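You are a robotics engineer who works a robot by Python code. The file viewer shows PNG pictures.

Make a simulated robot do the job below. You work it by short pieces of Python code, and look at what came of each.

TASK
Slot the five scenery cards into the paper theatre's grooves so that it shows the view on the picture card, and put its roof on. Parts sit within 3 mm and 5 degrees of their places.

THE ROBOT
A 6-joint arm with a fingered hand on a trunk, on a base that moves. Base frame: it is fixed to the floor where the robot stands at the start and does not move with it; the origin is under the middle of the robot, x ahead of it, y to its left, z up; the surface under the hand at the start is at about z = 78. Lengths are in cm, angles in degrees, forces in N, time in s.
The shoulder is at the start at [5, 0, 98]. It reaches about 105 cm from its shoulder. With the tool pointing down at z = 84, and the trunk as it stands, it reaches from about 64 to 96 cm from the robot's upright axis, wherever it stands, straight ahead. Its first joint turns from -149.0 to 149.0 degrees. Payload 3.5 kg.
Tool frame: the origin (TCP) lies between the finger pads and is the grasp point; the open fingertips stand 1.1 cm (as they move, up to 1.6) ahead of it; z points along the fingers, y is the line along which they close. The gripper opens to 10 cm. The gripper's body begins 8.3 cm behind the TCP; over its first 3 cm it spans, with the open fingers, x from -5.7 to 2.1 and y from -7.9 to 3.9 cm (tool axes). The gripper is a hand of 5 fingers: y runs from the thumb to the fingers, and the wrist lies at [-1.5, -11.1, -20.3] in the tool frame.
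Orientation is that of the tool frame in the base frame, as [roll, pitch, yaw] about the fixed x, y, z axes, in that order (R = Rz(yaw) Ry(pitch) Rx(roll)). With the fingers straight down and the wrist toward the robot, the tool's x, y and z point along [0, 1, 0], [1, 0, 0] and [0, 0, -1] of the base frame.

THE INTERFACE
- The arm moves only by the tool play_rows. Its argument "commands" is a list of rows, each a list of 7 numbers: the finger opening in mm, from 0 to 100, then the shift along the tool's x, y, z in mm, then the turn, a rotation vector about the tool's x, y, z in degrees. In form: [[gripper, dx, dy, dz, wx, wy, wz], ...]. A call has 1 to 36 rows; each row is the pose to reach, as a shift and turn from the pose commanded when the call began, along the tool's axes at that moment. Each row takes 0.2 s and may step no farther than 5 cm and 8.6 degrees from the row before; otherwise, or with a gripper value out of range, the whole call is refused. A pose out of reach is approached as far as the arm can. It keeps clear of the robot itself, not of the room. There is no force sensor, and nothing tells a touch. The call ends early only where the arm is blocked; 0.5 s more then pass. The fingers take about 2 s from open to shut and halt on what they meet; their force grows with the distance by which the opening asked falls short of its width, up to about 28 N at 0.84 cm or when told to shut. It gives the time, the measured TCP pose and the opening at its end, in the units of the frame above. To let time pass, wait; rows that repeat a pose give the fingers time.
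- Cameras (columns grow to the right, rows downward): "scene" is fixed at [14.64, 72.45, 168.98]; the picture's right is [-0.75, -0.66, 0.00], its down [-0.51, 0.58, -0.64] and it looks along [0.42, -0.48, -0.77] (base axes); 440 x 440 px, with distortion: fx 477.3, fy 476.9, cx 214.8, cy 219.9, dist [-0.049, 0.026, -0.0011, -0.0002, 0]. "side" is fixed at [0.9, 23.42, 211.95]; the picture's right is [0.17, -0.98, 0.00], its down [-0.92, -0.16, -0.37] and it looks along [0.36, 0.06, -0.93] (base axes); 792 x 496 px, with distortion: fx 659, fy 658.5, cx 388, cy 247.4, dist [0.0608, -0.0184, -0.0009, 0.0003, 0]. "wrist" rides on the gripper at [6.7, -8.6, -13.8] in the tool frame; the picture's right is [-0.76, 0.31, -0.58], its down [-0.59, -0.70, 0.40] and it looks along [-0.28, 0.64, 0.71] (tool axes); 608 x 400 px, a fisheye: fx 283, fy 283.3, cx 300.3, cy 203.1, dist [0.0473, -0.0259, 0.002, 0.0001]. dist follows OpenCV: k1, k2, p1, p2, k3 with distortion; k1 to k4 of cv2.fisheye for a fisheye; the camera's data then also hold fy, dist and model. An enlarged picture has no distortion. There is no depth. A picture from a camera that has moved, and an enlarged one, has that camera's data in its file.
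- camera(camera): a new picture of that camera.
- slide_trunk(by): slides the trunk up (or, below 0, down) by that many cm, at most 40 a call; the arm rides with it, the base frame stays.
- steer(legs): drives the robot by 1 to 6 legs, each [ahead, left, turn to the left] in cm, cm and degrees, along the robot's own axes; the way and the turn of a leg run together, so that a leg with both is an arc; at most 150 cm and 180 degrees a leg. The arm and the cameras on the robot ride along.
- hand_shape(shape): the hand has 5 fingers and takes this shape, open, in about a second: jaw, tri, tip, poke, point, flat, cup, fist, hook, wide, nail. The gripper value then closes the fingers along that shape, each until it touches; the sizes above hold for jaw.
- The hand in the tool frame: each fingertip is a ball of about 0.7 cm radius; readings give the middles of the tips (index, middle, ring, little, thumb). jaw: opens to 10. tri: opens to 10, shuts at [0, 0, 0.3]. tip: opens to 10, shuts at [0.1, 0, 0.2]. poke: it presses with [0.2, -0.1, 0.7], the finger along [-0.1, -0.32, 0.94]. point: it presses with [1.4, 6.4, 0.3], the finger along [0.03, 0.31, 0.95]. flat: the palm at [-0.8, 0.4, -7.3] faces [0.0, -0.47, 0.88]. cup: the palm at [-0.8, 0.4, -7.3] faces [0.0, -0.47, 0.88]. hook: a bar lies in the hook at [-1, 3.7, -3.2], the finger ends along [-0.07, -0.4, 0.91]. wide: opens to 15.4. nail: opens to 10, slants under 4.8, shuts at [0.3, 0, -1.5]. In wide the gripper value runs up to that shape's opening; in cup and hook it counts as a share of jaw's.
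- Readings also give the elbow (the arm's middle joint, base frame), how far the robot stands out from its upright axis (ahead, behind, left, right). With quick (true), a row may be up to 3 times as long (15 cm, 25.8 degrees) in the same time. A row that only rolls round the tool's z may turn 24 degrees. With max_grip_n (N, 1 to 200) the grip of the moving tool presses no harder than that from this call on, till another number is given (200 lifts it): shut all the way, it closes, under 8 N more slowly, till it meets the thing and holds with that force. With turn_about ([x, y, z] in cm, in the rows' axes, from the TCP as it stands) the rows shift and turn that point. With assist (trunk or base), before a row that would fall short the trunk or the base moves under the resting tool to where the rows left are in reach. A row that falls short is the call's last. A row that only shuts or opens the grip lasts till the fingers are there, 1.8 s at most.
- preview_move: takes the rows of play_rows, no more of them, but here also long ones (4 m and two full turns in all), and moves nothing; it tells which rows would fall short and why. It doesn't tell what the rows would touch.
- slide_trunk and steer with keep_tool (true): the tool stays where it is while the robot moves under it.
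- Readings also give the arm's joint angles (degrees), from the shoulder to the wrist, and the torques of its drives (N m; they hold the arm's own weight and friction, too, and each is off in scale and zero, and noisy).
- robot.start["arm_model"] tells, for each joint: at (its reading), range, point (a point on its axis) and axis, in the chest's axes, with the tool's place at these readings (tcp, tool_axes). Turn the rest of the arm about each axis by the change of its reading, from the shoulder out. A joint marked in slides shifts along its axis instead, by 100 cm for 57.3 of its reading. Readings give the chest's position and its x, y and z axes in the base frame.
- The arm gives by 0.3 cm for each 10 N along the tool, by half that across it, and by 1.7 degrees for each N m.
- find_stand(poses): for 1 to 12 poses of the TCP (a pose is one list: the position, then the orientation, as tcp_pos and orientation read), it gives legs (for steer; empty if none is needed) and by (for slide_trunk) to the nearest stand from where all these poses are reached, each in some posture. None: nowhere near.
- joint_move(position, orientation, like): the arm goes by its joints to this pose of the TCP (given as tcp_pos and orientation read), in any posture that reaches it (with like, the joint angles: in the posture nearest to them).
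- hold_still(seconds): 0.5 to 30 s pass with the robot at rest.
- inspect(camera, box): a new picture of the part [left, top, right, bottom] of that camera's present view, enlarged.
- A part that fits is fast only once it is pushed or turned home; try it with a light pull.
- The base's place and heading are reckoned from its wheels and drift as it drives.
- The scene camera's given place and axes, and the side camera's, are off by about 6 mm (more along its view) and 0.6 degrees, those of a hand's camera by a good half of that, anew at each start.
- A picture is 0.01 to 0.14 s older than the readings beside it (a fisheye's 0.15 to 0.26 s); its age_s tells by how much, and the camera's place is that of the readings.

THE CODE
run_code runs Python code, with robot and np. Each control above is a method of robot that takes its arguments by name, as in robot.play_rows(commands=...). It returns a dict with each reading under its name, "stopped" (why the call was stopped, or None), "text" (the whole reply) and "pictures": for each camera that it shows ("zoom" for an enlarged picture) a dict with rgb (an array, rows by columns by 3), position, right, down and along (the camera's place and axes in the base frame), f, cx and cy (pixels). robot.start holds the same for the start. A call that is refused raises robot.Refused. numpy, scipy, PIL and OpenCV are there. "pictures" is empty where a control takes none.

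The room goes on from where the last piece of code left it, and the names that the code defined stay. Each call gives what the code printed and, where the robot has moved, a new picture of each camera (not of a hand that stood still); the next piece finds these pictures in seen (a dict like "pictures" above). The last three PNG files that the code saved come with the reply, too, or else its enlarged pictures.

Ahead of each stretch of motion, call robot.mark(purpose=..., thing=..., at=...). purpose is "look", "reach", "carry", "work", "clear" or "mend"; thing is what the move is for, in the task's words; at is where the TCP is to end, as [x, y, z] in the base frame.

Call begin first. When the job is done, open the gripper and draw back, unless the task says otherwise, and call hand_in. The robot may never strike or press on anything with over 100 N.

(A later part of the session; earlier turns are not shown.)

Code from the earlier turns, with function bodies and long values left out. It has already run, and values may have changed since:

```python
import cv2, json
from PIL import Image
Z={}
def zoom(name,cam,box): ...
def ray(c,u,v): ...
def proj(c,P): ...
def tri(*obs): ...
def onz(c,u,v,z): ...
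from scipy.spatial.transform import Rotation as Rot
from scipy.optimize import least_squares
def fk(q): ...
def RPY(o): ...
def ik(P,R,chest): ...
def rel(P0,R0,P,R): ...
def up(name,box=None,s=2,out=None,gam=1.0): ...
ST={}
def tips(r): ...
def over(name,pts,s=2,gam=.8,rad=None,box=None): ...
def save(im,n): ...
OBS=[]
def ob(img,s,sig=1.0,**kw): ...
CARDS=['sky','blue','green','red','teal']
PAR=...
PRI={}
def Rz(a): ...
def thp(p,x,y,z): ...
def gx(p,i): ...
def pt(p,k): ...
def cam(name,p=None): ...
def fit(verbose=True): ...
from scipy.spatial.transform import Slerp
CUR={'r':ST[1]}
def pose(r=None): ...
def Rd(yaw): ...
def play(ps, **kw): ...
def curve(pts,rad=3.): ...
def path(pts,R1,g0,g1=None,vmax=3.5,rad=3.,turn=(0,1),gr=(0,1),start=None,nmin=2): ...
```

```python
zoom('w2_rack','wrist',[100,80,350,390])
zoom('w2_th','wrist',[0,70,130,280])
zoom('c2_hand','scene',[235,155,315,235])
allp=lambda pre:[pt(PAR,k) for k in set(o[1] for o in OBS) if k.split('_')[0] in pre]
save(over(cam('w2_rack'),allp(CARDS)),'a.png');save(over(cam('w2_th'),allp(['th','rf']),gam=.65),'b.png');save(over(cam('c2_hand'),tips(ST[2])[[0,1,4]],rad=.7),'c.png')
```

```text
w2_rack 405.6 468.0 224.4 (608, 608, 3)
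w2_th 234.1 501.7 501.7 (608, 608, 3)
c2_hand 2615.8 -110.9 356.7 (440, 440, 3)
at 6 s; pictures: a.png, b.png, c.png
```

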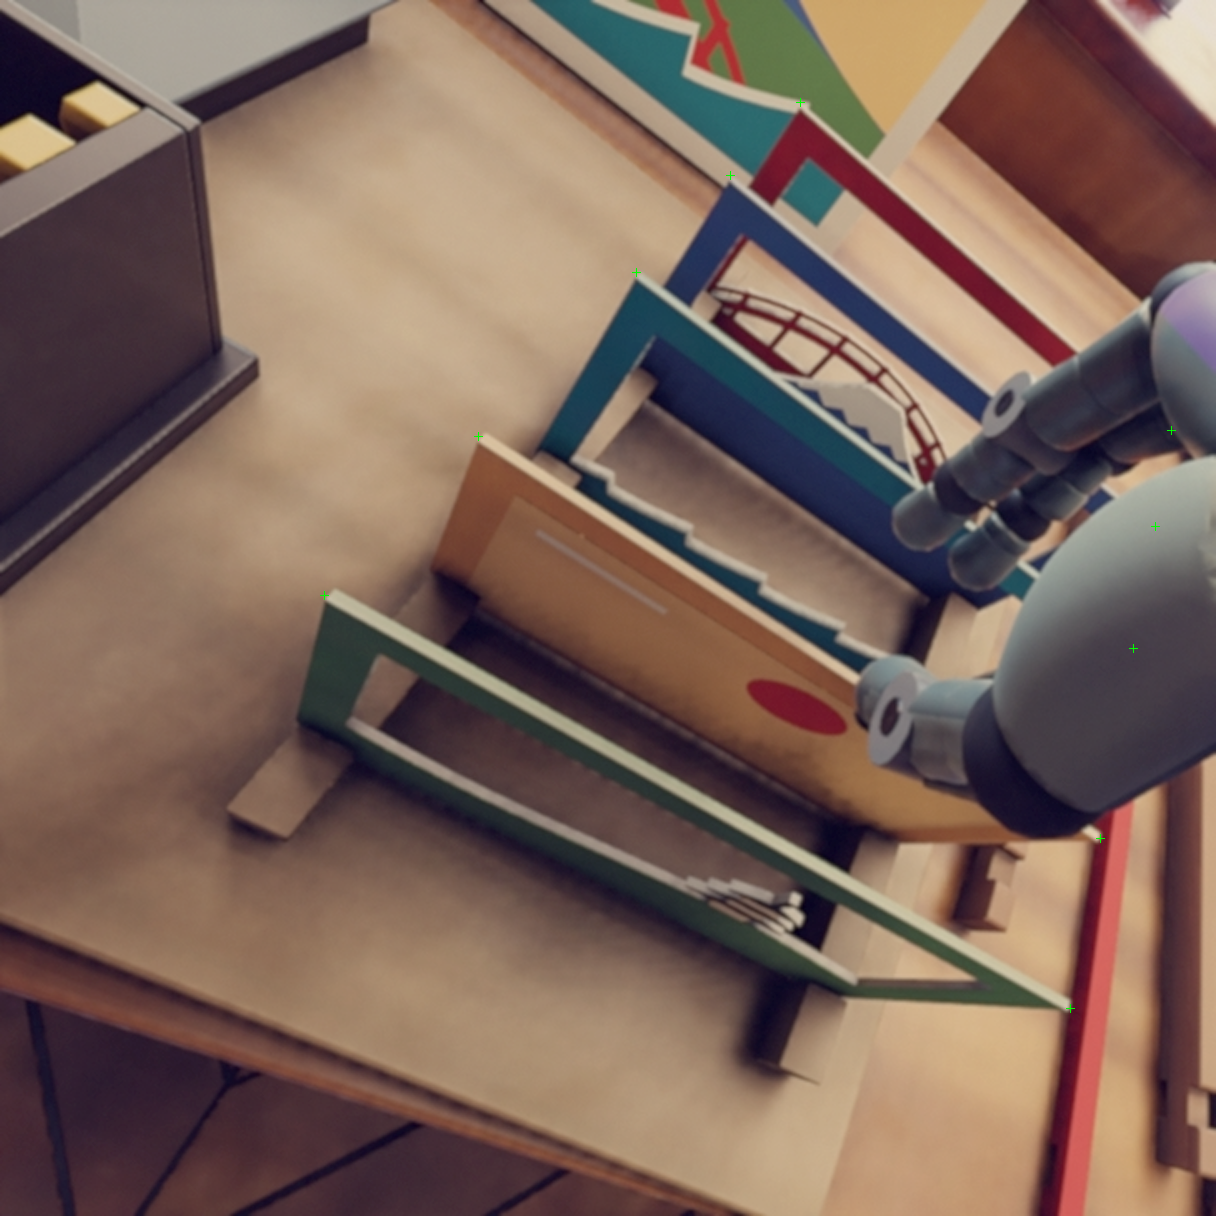

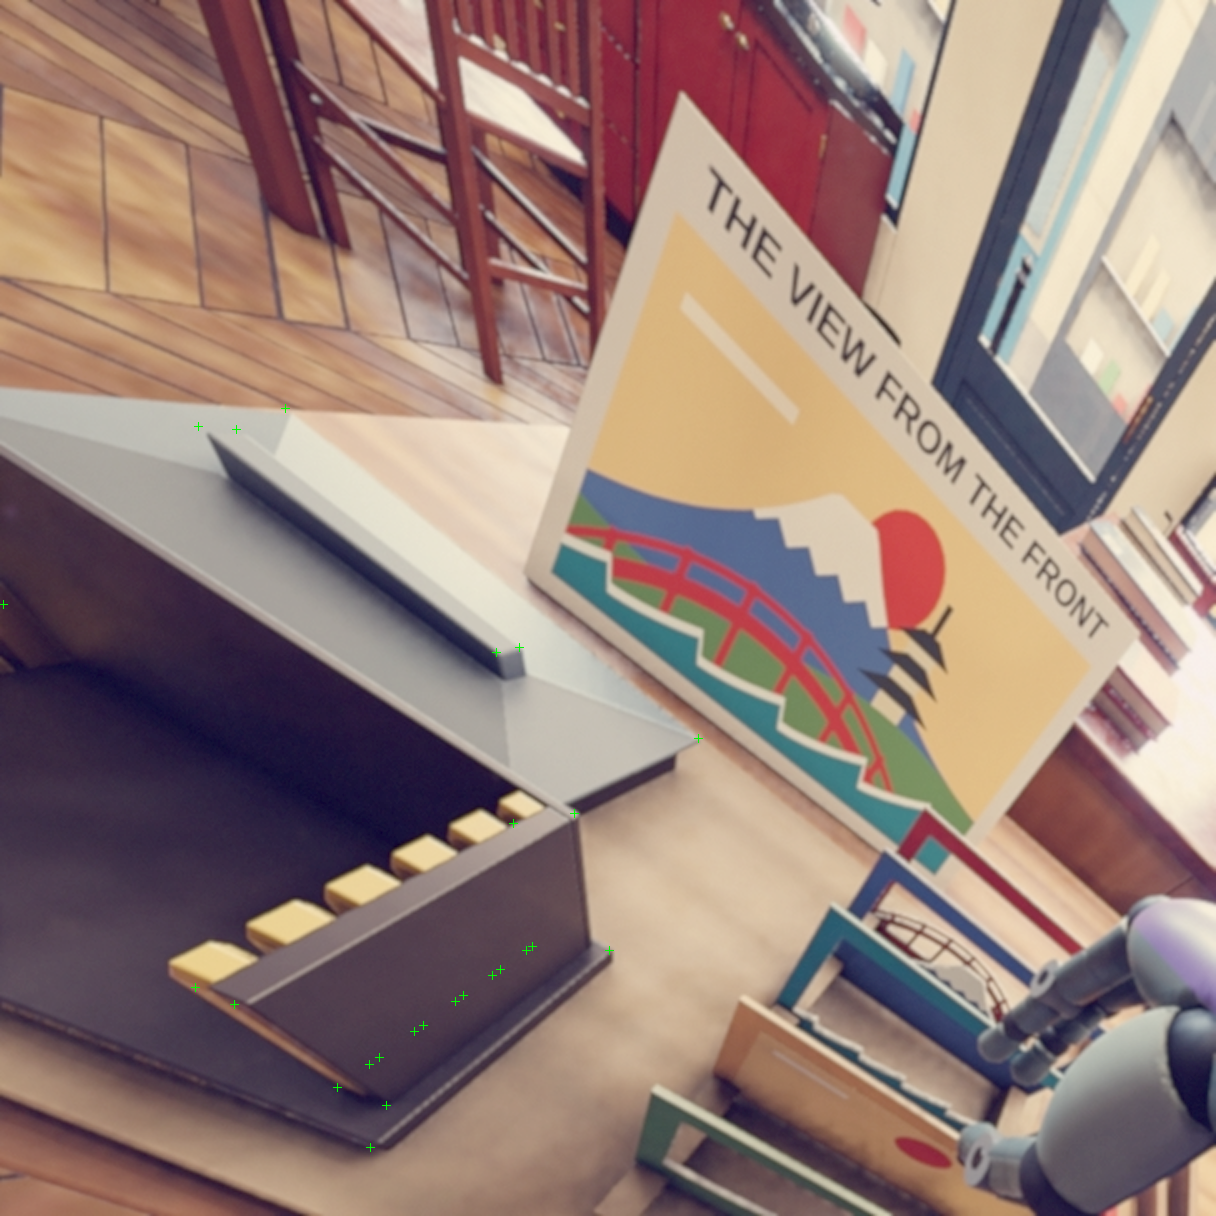

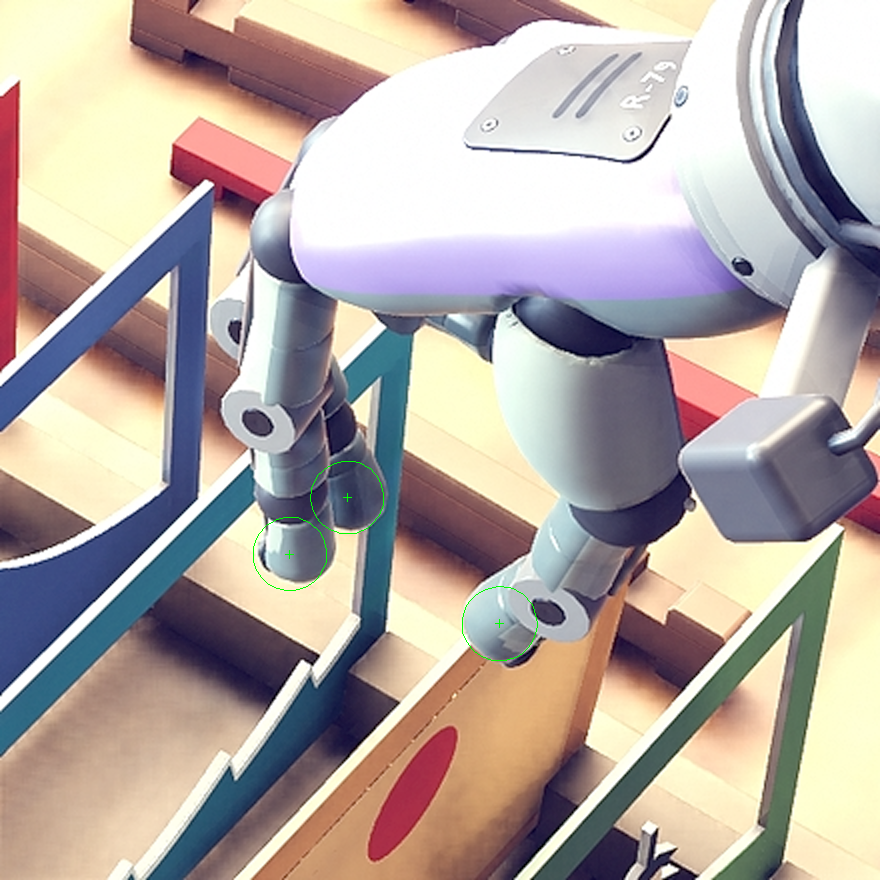

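```python
ob('w2_rack',2,red_L=(803,106),blue_L=(732,179),teal_L=(639,275),sky_L=(482,437),green_L=(329,595),sky_R=(1101,838),green_R=(1071,1008),th_BR=(201,122),th_bBR=(259,358))
ob('w2_th',2,1.3,th_BR=(579,815),th_FR=(246,1005),th_bFR=(381,1146),th_bBR=(612,951),rf_BR=(703,738),rf_BL=(289,412),rf_rFL=(207,432),rf_rFR=(500,654),rf_rBR=(521,648))
ob('c2_hand',2,2.,tip_2_0=(297,548),tip_2_1=(350,493),tip_2_4=(501,624))
ob('w2_rack',2,2.,tip_2_0=(923,519),tip_2_1=(979,559))
def addpose(n):
    for i in range(6): PAR[f'n{n}_{i}']=0.;PRI[f'n{n}_{i}']=(0,.04 if i<3 else .08)
def cam(name,p=None):
    p=p or PAR;c=dict(Z[name]);k=name[0]
    M=np.array([c['right'],c['down'],c['along']],float).T
    U,_,Vt=np.linalg.svd(M);M=U@Vt
    d=np.array([p[k+str(i)] for i in range(6)])
    n=name.split('_')[0][1:]
    if k=='w' and f'n{n}_0' in p: d=d+[p[f'n{n}_{i}'] for i in range(6)]
    c['position']=np.array(c['position'])+M@d[:3]
    M=M@Rot.from_rotvec(np.radians(d[3:])).as_matrix()
    c['right'],c['down'],c['along']=M.T
    return c
addpose(1);addpose(2);fit()
def onplane(c,u,v,P,n,s=1):
    o,d=ray(c,(u+.5)/s-.5,(v+.5)/s-.5);return o+d*((np.array(P)-o)@n)/(d@n)
ny=Rz(3.1)@[0,1,0];nx=Rz(3.1)@[1,0,0]
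c=cam('c_rkL')
for k,uv in dict(red=(73,364),blue=(227,468),teal=(393,575),sky=(568,690),green=(742,803)).items():
    L=pt(PAR,k+'_L');q=onplane(c,*uv,L,ny,2);print(k,'chamfer start',q,'lean',(L-q)@nx,(L-q)[2])
for k,uv in dict(teal=(400,596),sky=(573,707),green=(746,824)).items():
    L=pt(PAR,k+'_L');print(k,'bottom if .4 in',onplane(c,*uv,L-.4*ny,ny,2))
for k,uv in dict(red=(81,91),blue=(249,194),teal=(426,303)).items():
    L=pt(PAR,k+'_L');q=onplane(c,*uv,L-.2*nx,nx,2);print(k,'window corner',(L-q)@ny,(L-q)[2])
c=cam('w2_rack');a=onz(c,(326+.5)/2-.5,600/2,PAR['cz']);b=onz(c,333/2,589/2,PAR['cz']);print('thick',(b-a)@nx)
```

```text
rms 0.7042199885794914
th_x=43.95(0.10)  th_y=42.05(0.08)  th_a=5.90(0.18)  th_z=90.39(0.11)  th_w=10.39(0.03)  th_wi=9.68(0.03)  th_f=-4.63(0.03)  th_b=5.01(0.03)  th_z0=80.38(0.14)  th_bw=11.17(0.04)  th_bf=-6.00(0.03)  th_bb=5.35(0.03)  th_pw=8.87(0.03)  th_p=1.71(0.01)  th_g=0.36(0.02)  th_g0=-0.00(0.00)  th_pf=-4.67(0.03)  rf_x=57.98(0.12)  rf_y=50.25(0.09)  rf_a=2.91(0.18)  rf_z=81.97(0.15)  rf_w=11.67(0.04)  rf_d=6.29(0.03)  rf_rw=5.99(0.02)  rf_rd=0.59(0.01)  rf_rz=84.88(0.14)  cw=9.49(0.03)  cz=91.18(0.11)  ca=3.00(1.00)  red_x=64.73(0.09)  red_y=14.93(0.07)  red_a=3.22(0.21)  blue_x=59.57(0.08)  blue_y=14.64(0.07)  blue_a=3.18(0.21)  teal_x=54.32(0.06)  teal_y=14.35(0.06)  teal_a=3.06(0.20)  sky_x=48.13(0.05)  sky_y=14.02(0.07)  sky_a=3.18(0.19)  green_x=43.98(0.05)  green_y=13.79(0.07)  green_a=3.15(0.19)  c0=0.52(0.23)  c1=-0.77(0.15)  c2=-0.63(0.23)  c3=0.03(0.09)  c4=0.50(0.13)  c5=-0.43(0.14)  s0=-0.11(0.24)  s1=-0.21(0.24)  s2=-0.09(0.30)  s3=0.23(0.10)  s4=-0.21(0.10)  s5=-0.20(0.16)  w0=-0.03(0.05)  w1=-0.07(0.06)  w2=-0.10(0.09)  w3=0.06(0.13)  w4=-0.03(0.13)  w5=0.01(0.14)  n1_0=0.02(0.04)  n1_1=0.00(0.03)  n1_2=0.01(0.04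)  n1_3=0.01(0.07)  n1_4=0.06(0.07)  n1_5=0.02(0.06)  n2_0=-0.02(0.04)  n2_1=-0.00(0.03)  n2_2=-0.02(0.04)  n2_3=-0.00(0.07)  n2_4=-0.06(0.07)  n2_5=-0.02(0.07)
('c_thR', 'th_bFR') [ 1.13 -1.97]
('w1_th', 'th_wFR') [ 4.05 -0.84]
('s_roof', 'rf_rFR') [-2.06  1.61]
red chamfer start [63.7  24.38 80.44] lean 0.4898657863014433 10.735244109512834
blue chamfer start [58.65 24.1  80.32] lean 0.401031721521907 10.862531206432209
teal chamfer start [53.38 23.81 80.4 ] lean 0.4321963456399208 10.772694570942306
sky chamfer start [48.05 23.52 80.4 ] lean -0.4435697409466874 10.774411157391654
green chamfer start [42.94 23.24 80.45] lean 0.5130494969311447 10.725895783658586
teal bottom if .4 in [53.45 23.41 79.  ]
sky bottom if .4 in [48.12 23.12 79.12]
green bottom if .4 in [42.98 22.84 78.99]
red window corner 1.0973512225468833 1.3044458563765602
blue window corner 1.1416903120519244 1.3073796274309473
teal window corner 1.1717422718577821 1.2978680742862991
thick 0.2200005656524601
at 6 s; pictures: none, as the robot has not moved
```

```python
G={k:np.array([x,y,90.93]) for k,x,y in (('green',43.52,13.77),('sky',48.68,14.05),('teal',53.88,14.33),('blue',59.08,14.61),('red',64.27,14.9))}
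robot.mark(purpose='reach',thing='sky scenery card',at=list(G['sky']))
ps=path([G['sky']],Rd(3.15),26,vmax=1.6)
ps+=[(0,G['sky'],Rd(3.15))]*2
ST[3]=play(ps,max_grip_n=10);print(ST[3]['text'])
zoom('w3_g','wrist',[230,190,370,320]);zoom('c3_g','scene',[235,175,315,255])
```

```text
t 9.2 tcp [48.56, 14.02, 91.02] [-180.0, 0.0, 93.2] grip 0.0 stopped None | aim [48.68 14.05 90.93] [180.     0.    93.15]
time: 9.2
tcp_pos: [48.56, 14.02, 91.02]
orientation: [-180.0, 0.0, 93.2]
grip_width: 0.0
shape: tri
fingertips: [[0.9, 0.61, 0.26], [-0.89, 0.6, 0.38], [-2.35, -1.73, -4.34], [-3.19, -1.7, -5.24], [-0.06, -0.76, 0.29]]
joint angles: [0.1, 104.8, 0.0, 3.7, 2.3, -67.1, -3.7]
joint torques: [-1.14, 17.21, 0.01, 4.78, 0.29, 0.85, -0.13]
elbow: [26.32, 11.91, 109.5]
joints allow a turn about the tool's z of: [110.0, -50.0]
trunk travel left (down, up): [-47.5, 23.5]
robot x, y, heading: [-21.49, 12.09, -0.3]
stands out: [74.6, 34.5, 31.6, 31.3]
chest position: [-20.17, 12.02, 98.02]
chest axes: [[0.9999, -0.003, -0.0134], [0.0029, 1.0, -0.0007], [0.0134, 0.0006, 0.9999]]
w3_g 1144.7 305.1 77.4 (608, 608, 3)
c3_g 2615.8 -110.7 246.8 (440, 440, 3)
at 9 s; pictures: scene, wrist, side, 051_zoom.png, 052_zoom.png
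```

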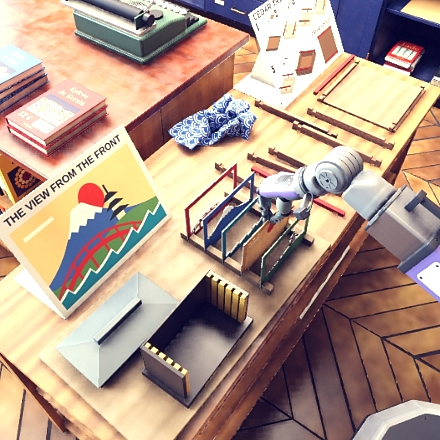

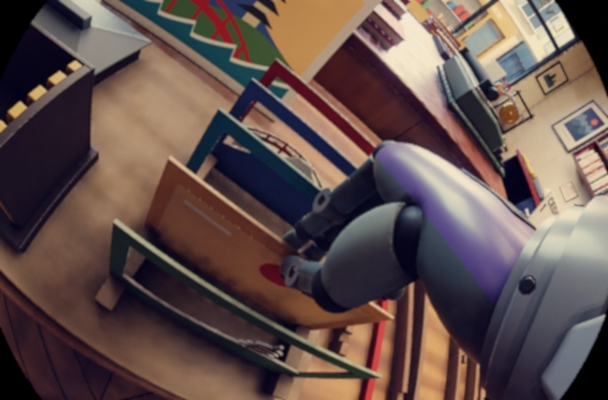

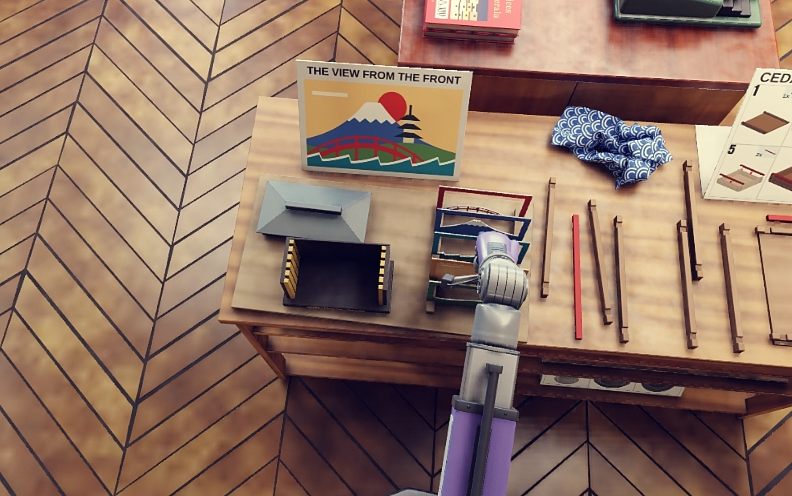

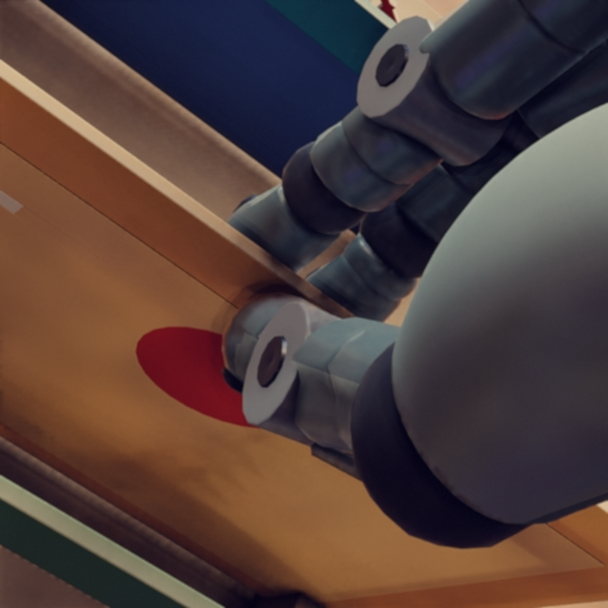

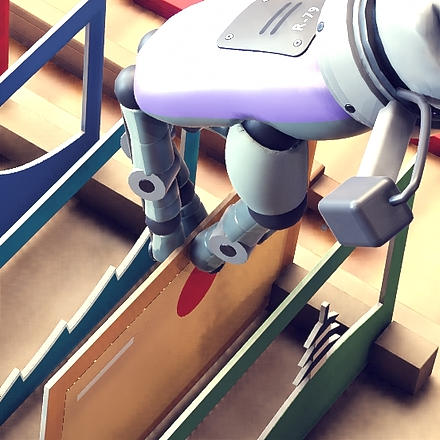

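```python
def groove(i,z): 
    q=thp(PAR,gx(PAR,i),0,z);return q
P,_=pose();H=groove(0,102.9)
robot.mark(purpose='carry',thing='sky scenery card',at=list(groove(0,92.)))
ps=path([P+[0,0,13.2],H+[0,0,1.3],H],Rd(5.9),0,vmax=4.2,rad=[5,2],turn=(.3,.9))
print(len(ps))
ST[4]=play(ps);print(ST[4]['fingertips'])
```

```text
15
t 12.6 tcp [47.44, 42.37, 102.92] [-179.9, -0.1, 95.9] grip 0.0 stopped None | aim [ 47.35  42.4  102.9 ] [180.    0.   95.9]
[[0.82, 0.34, 0.18], [-0.77, 0.44, 0.38], [-2.36, -1.93, -5.48], [-3.28, -1.73, -6.29], [0.12, -0.57, 0.31]]
at 13 s; pictures: scene, wrist, side
```

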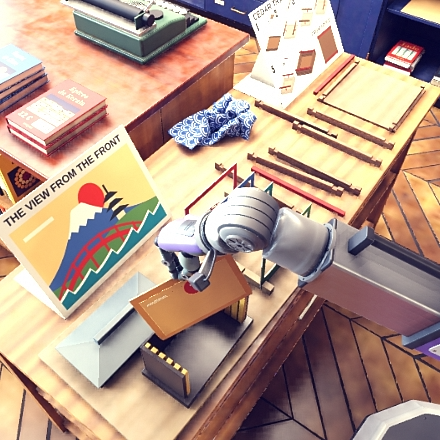

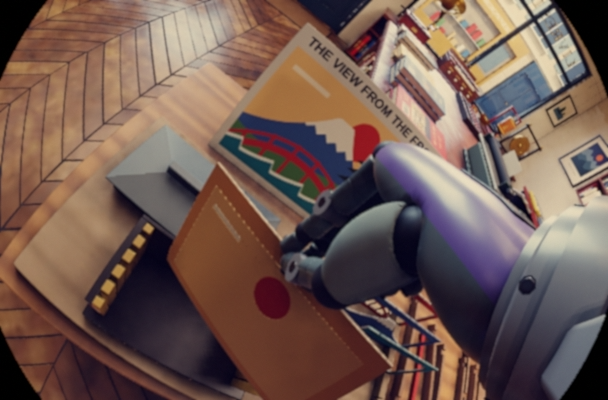

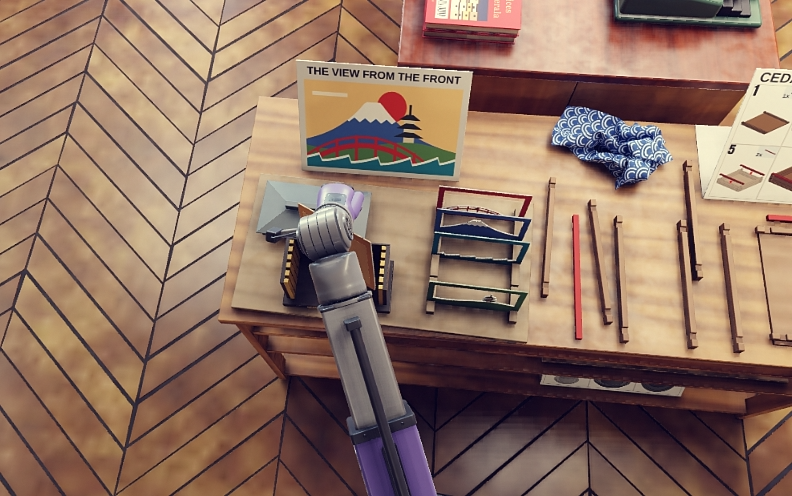

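```python
zoom('w4_g','wrist',[245,200,345,310]);zoom('c4_card','scene',[122,235,262,375]);zoom('s4_card','side',[265,190,405,320])
```

```text
w4_g 1484.6 333.6 16.6 (608, 608, 3)
c4_card 1485.6 291.5 -47.1 (440, 440, 3)
s4_card 2525.4 598.5 219.9 (498, 792, 3)
at 13 s; pictures: 056_zoom.png, 057_zoom.png, 058_zoom.png
```

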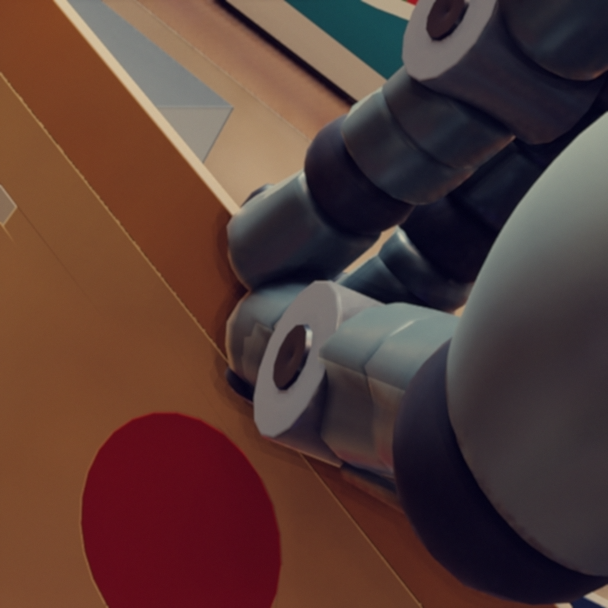

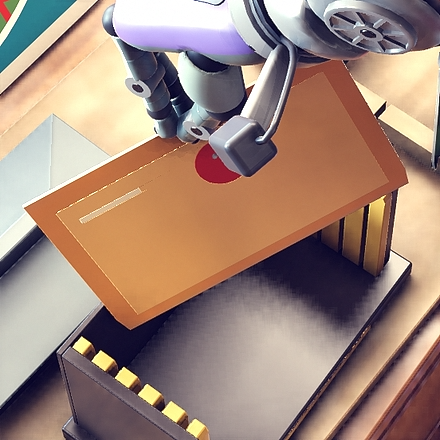

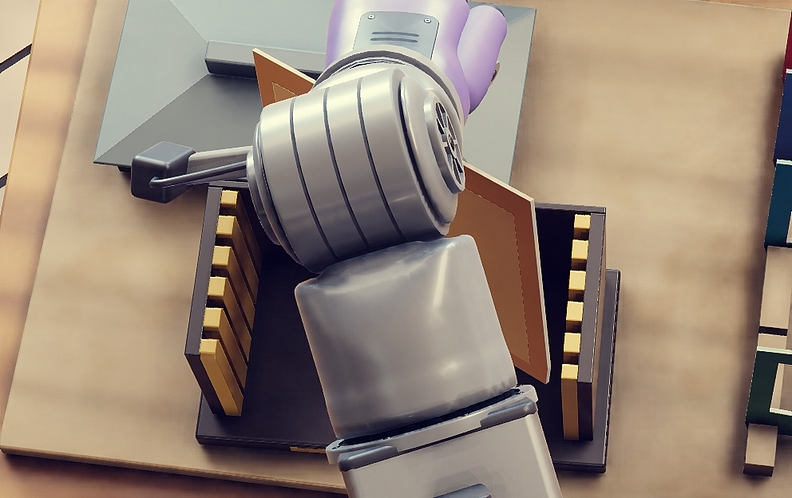

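```python
zoom('w4_card','wrist',[150,150,400,400]);zoom('w4_th','wrist',[70,110,230,340])
up('w4_card',None,2,'a.png',.7);up('c4_card',None,3,'b.png',.8);
save(over(cam('w4_th'),allp(['th','rf']),gam=.6),'c.png')
```

```text
w4_card 536.2 375.2 113.8 (608, 608, 3)
w4_th 546.6 685.2 237.2 (608, 608, 3)
at 13 s; pictures: a.png, b.png, c.png
```

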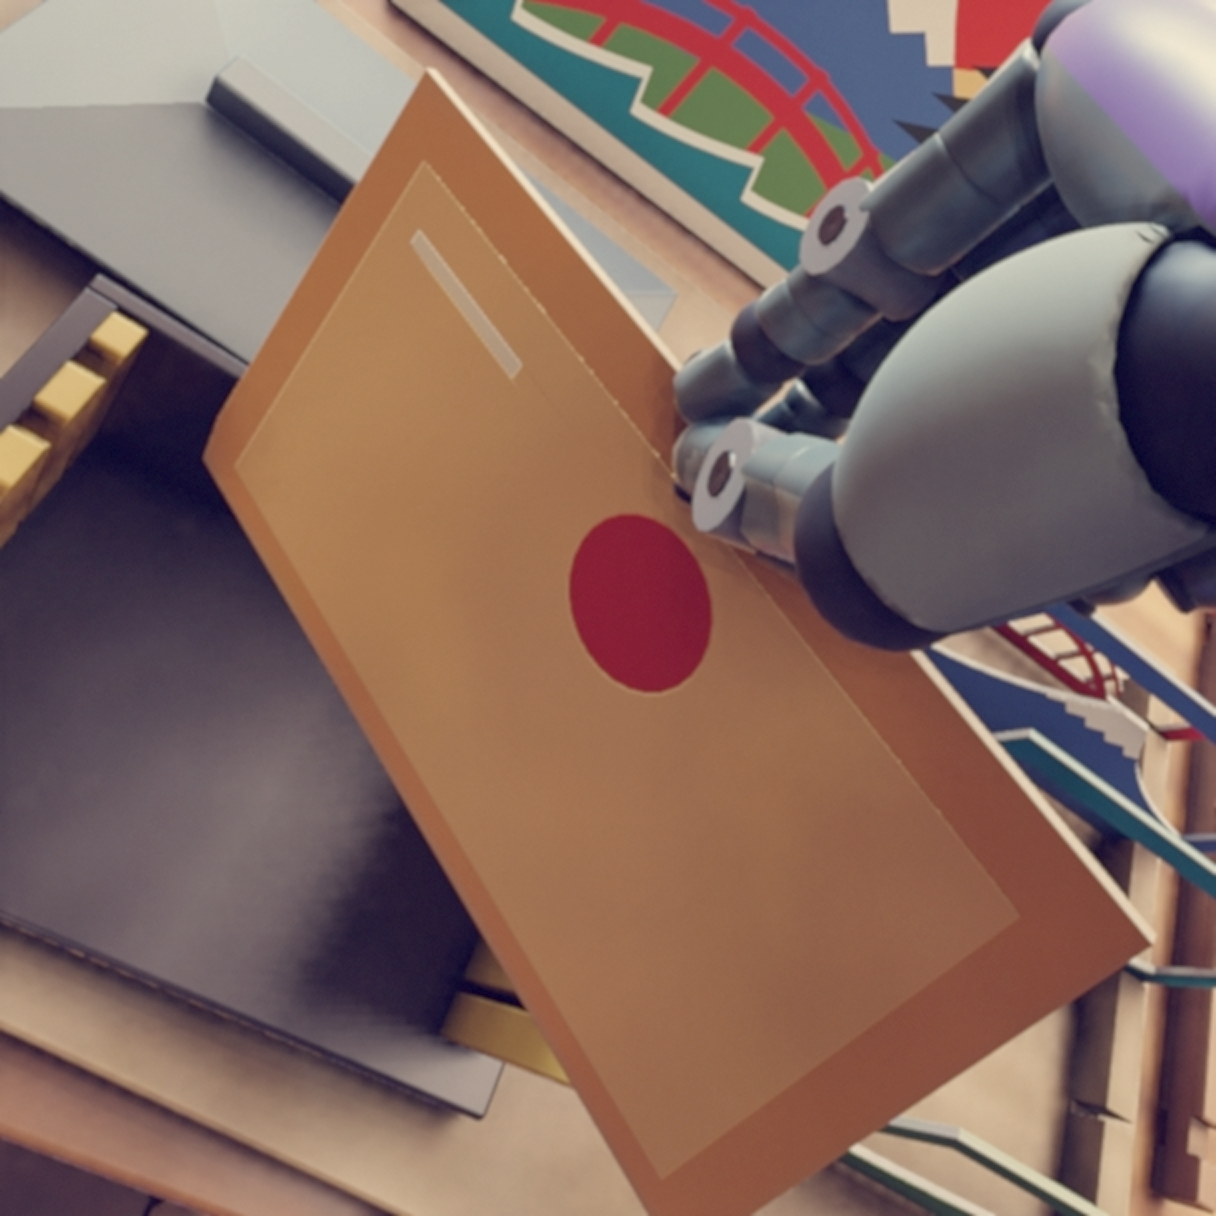

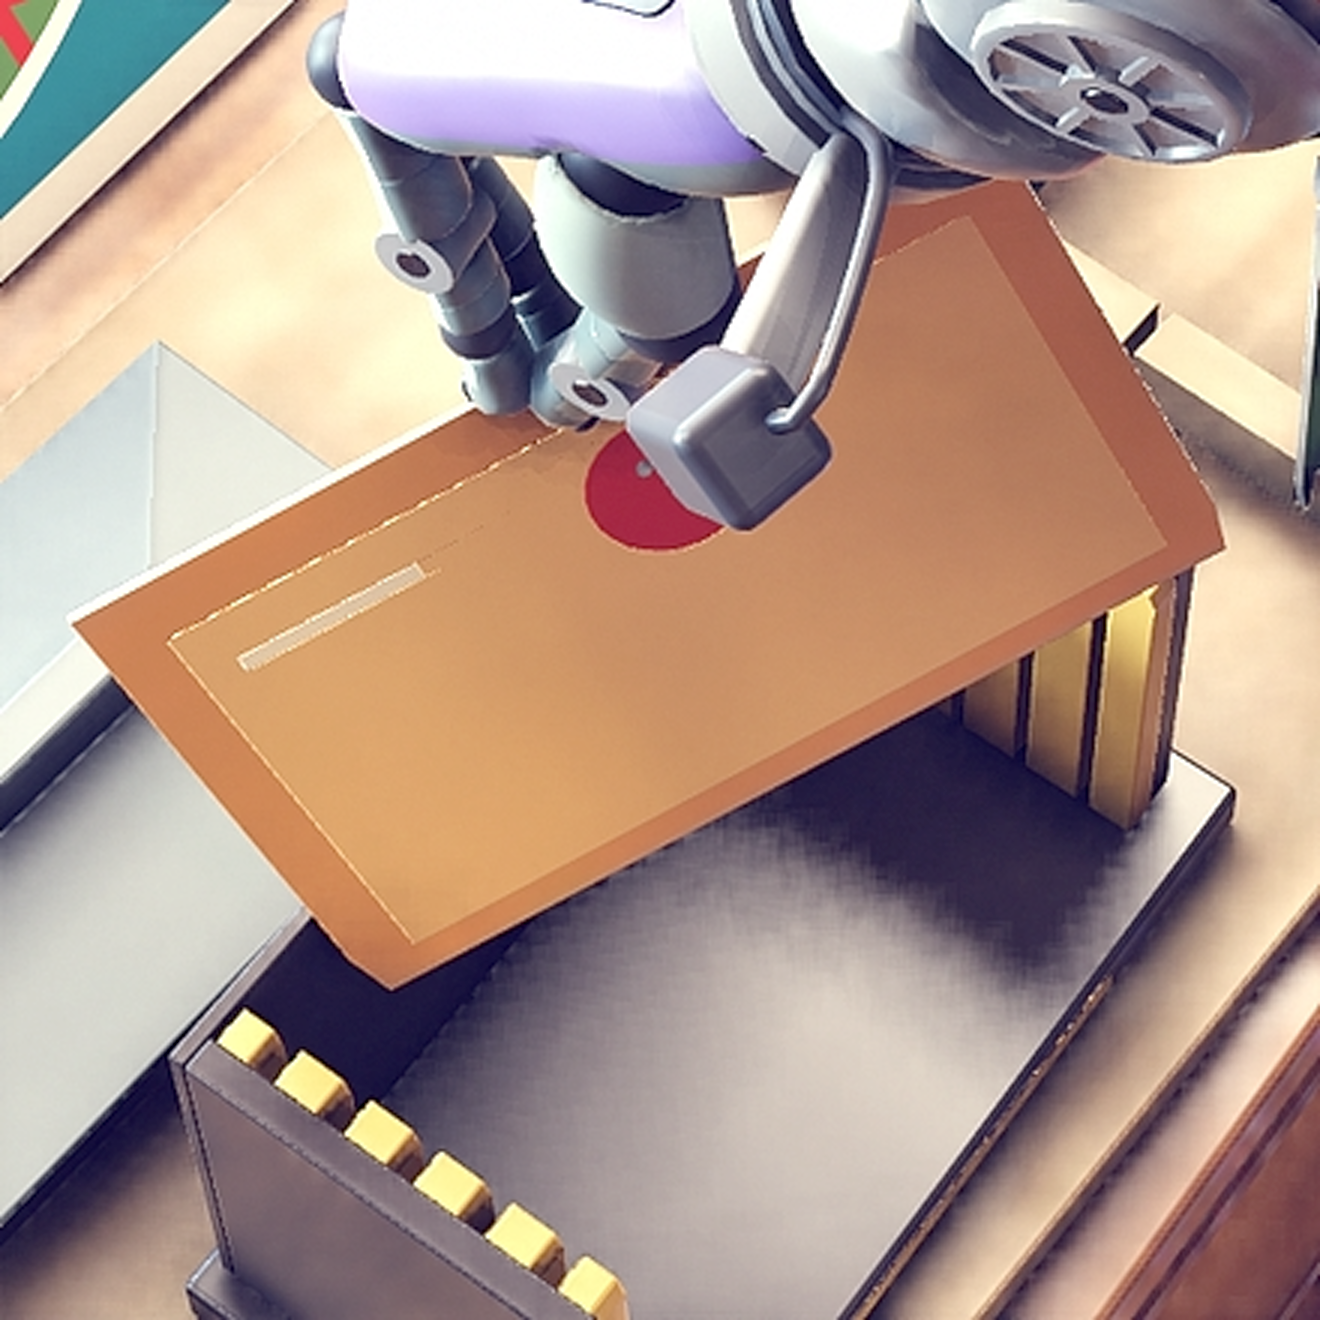

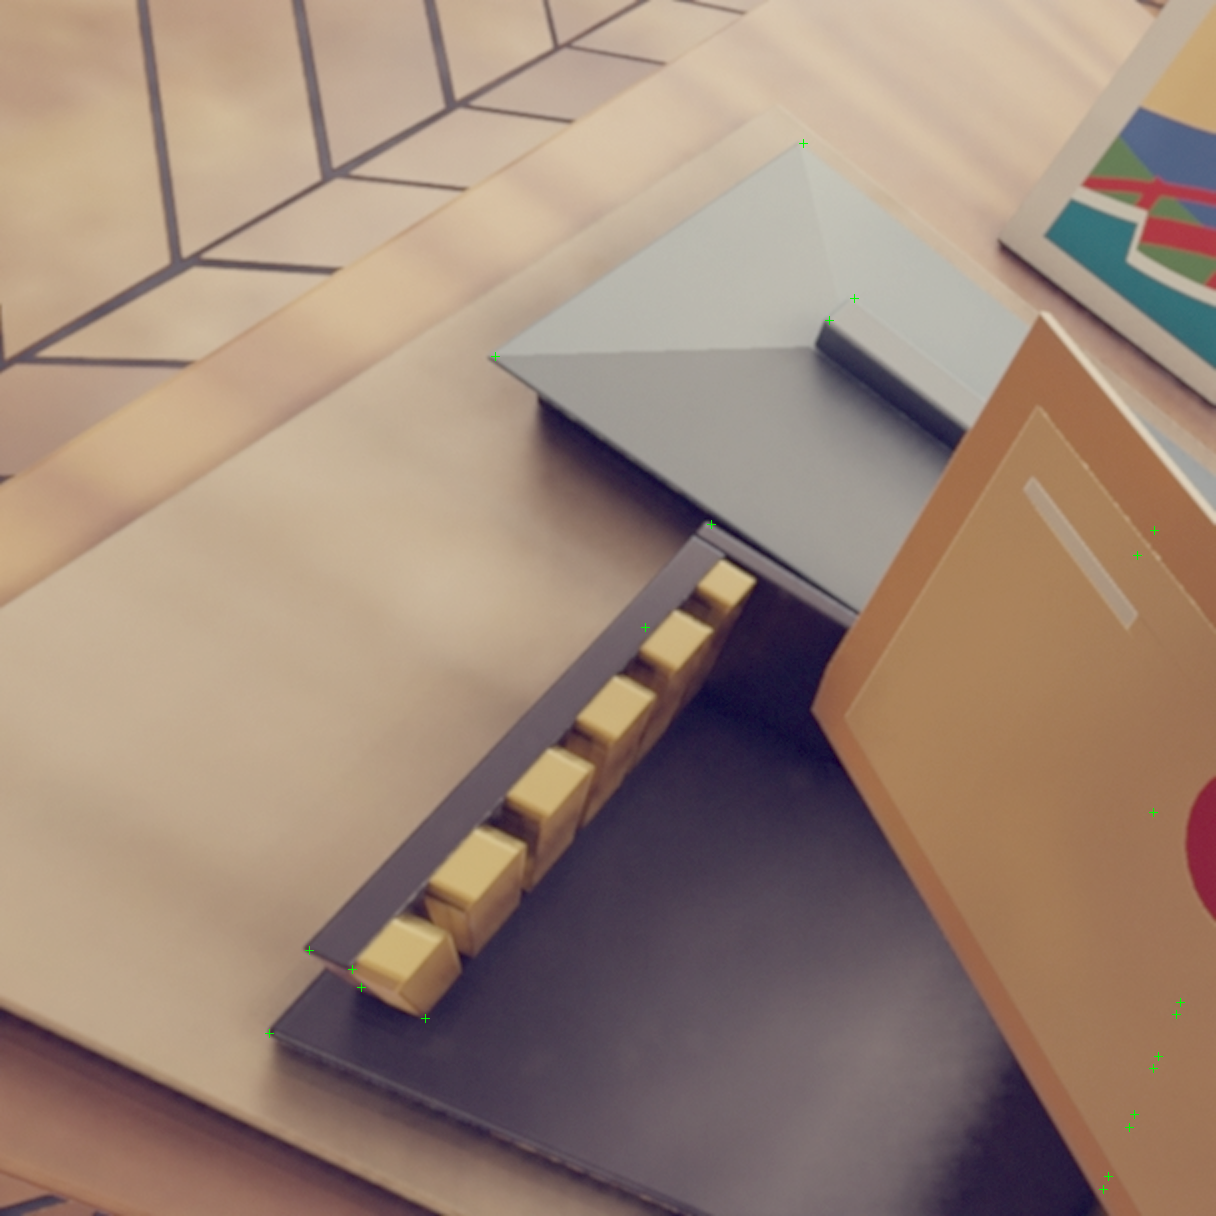

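```python
ob('w4_th',2,rf_BL=(803,143),rf_FL=(490,356),rf_rFL=(826,320),rf_rBL=(853,297),th_BL=(708,521),th_FL=(304,949),th_bFL=(269,1032),th_pL5f=(422,1016))
ob('w4_card',2,th_BL=(99,275),th_bFR=(485,1116),rf_BR=(677,294))
addpose(4);fit(False);print({k:round(v,2) for k,v in PAR.items() if k[:2] in('th','rf')})
CD=dict(w=9.5,h=11.5,a=1.15,b=1.3,c=.8,ch=.3,cv=.8);TH=.22
def cpt(k,d=CD):
    s=1 if 'L' in k else -1
    y,z={'T':(d['w'],0),'iT':(d['w']-d['a'],-d['b']),'iB':(d['w']-d['a'],-d['h']+d['c']),'b':(d['w']-d['ch'],-d['h']),'c':(d['w'],-d['h']+d['cv'])}[k[:-1]]
    return np.array([-TH/2,s*y,z])
def fitcard(obs,dims=False,x0=None):
    L=[(cam(n),k,(np.array(uv)+.5)/s-.5) for n,s,dd in obs for k,uv in dd.items()]
    dk=[k for k in CD if k!='w']
    def res(x):
        d=dict(CD)
        if dims: d.update(zip(dk,x[6:]))
        R=Rot.from_euler('xyz',x[3:6],degrees=True).as_matrix()
        return np.concatenate([proj(c,x[:3]+R@cpt(k,d))[0]-uv for c,k,uv in L])
    P,R=pose();s=least_squares(res,list(P)+[0,0,0]+([CD[k] for k in dk] if dims else []),loss='soft_l1',f_scale=1.5)
    if dims: CD.update(zip(dk,map(float,s.x[6:])));print(CD)
    print('card',s.x[:6],'rms',np.sqrt((s.fun**2).mean()))
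    for (c,k,uv),e in zip(L,s.fun.reshape(-1,2)):
        if np.hypot(*e)>2: print(k,e)
    return s.x[:3],Rot.from_euler('xyz',s.x[3:6],degrees=True).as_matrix()
Pc,Rc=fitcard([('w4_card',2,dict(TL=(427,70),TR=(1149,946),iTL=(424,161),iTR=(1020,916),iBL=(235,466),iBR=(661,1181),bL=(203,458),cL=(217,418))),
('c4_card',3,dict(TL=(73,624),iTL=(169,641),iTR=(968,216),iBL=(413,944),iBR=(1167,545),bL=(390,990),bR=(1226,547),cL=(350,960),cR=(1215,505))),
('s4_card',1,dict(TL=(253,50),TR=(532,201),bR=(544,383),iTR=(517,217),iBR=(531,361)))],True)
print('tips in card frame\n',(tips(ST[4])-Pc)@Rc)
for k in('bL','bR'): print(k,Pc+Rc@cpt(k))
P,R=pose();print(Rot.from_matrix(Rz(5.9).T@Rc).as_euler('xyz',degrees=True))
```

```text
{'th_x': 43.96, 'th_y': 42.07, 'th_a': 5.9, 'th_z': 90.34, 'th_w': 10.41, 'th_wi': 9.7, 'th_f': -4.65, 'th_b': 5.01, 'th_z0': 80.29, 'th_bw': 11.18, 'th_bf': -6.0, 'th_bb': 5.36, 'th_pw': 8.9, 'th_p': 1.71, 'th_g': 0.36, 'th_g0': -0.0, 'th_pf': -4.68, 'rf_x': 58.02, 'rf_y': 50.28, 'rf_a': 2.88, 'rf_z': 81.86, 'rf_w': 11.69, 'rf_d': 6.31, 'rf_rw': 5.99, 'rf_rd': 0.6, 'rf_rz': 84.8}
{'w': 9.5, 'h': 11.731616041123704, 'a': 1.155431779148443, 'b': 1.4179777801694424, 'c': 0.7928041473556722, 'ch': 0.2577894093239309, 'cv': 1.142062553000623}
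card [ 47.86  42.42 102.05 -21.35  18.21 -34.52] rms 1.0299262375919749
TL [ 0.36 -1.97]
iTR [ 1.18 -1.72]
bL [ 0.82 -1.88]
iTR [-1.52 -1.94]
iBR [-0.55  2.48]
tips in card frame
 [[-0.78  0.36  0.65]
 [ 0.33 -0.77  0.37]
 [-2.22 -5.27  4.34]
 [-1.76 -6.16  5.06]
 [-0.97 -0.62  0.06]]
bL [46.55 48.58 88.51]
bR [38.53 33.2  94.9 ]
[-21.35  18.21 -40.42]
at 13 s; pictures: none, as the robot has not moved
```

```python
r=robot.camera(camera='wrist');print(r['text'])
zoom('w4_card2','wrist',[150,150,400,400]);zoom('c4_card2','scene',[122,235,262,375])
for a,b in(('w4_card','w4_card2'),('c4_card','c4_card2')):
    A=cv2.cvtColor(Z[a]['rgb'],cv2.COLOR_RGB2GRAY);B=cv2.cvtColor(Z[b]['rgb'],cv2.COLOR_RGB2GRAY)
    d=np.abs(cv2.GaussianBlur(A,(3,3),0).astype(int)-cv2.GaussianBlur(B,(3,3),0));print(a,d.mean(),d.max())
zoom('c4_g','scene',[155,245,215,305])
pts=np.array([Pc+Rc@cpt(k) for k in('TL','TR','iTL','iTR','iBL','iBR','bL','bR','cL','cR')])
save(over(cam('c4_g'),tips(ST[4])[[0,1,4]],rad=.62),'a.png');save(over(cam('w4_g'),tips(ST[4])[[0,1,4]],rad=.62,gam=.6),'b.png')
save(over(cam('s4_card'),pts),'c.png')
```

```text
taken
w4_card2 536.2 375.2 113.8 (608, 608, 3)
c4_card2 1485.6 291.5 -47.1 (440, 440, 3)
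w4_card 0.8312169970567868 4
c4_card 0.43555785123966945 3
c4_g 3486.5 438.4 -183.9 (440, 440, 3)
at 13 s; pictures: a.png, b.png, c.png
```

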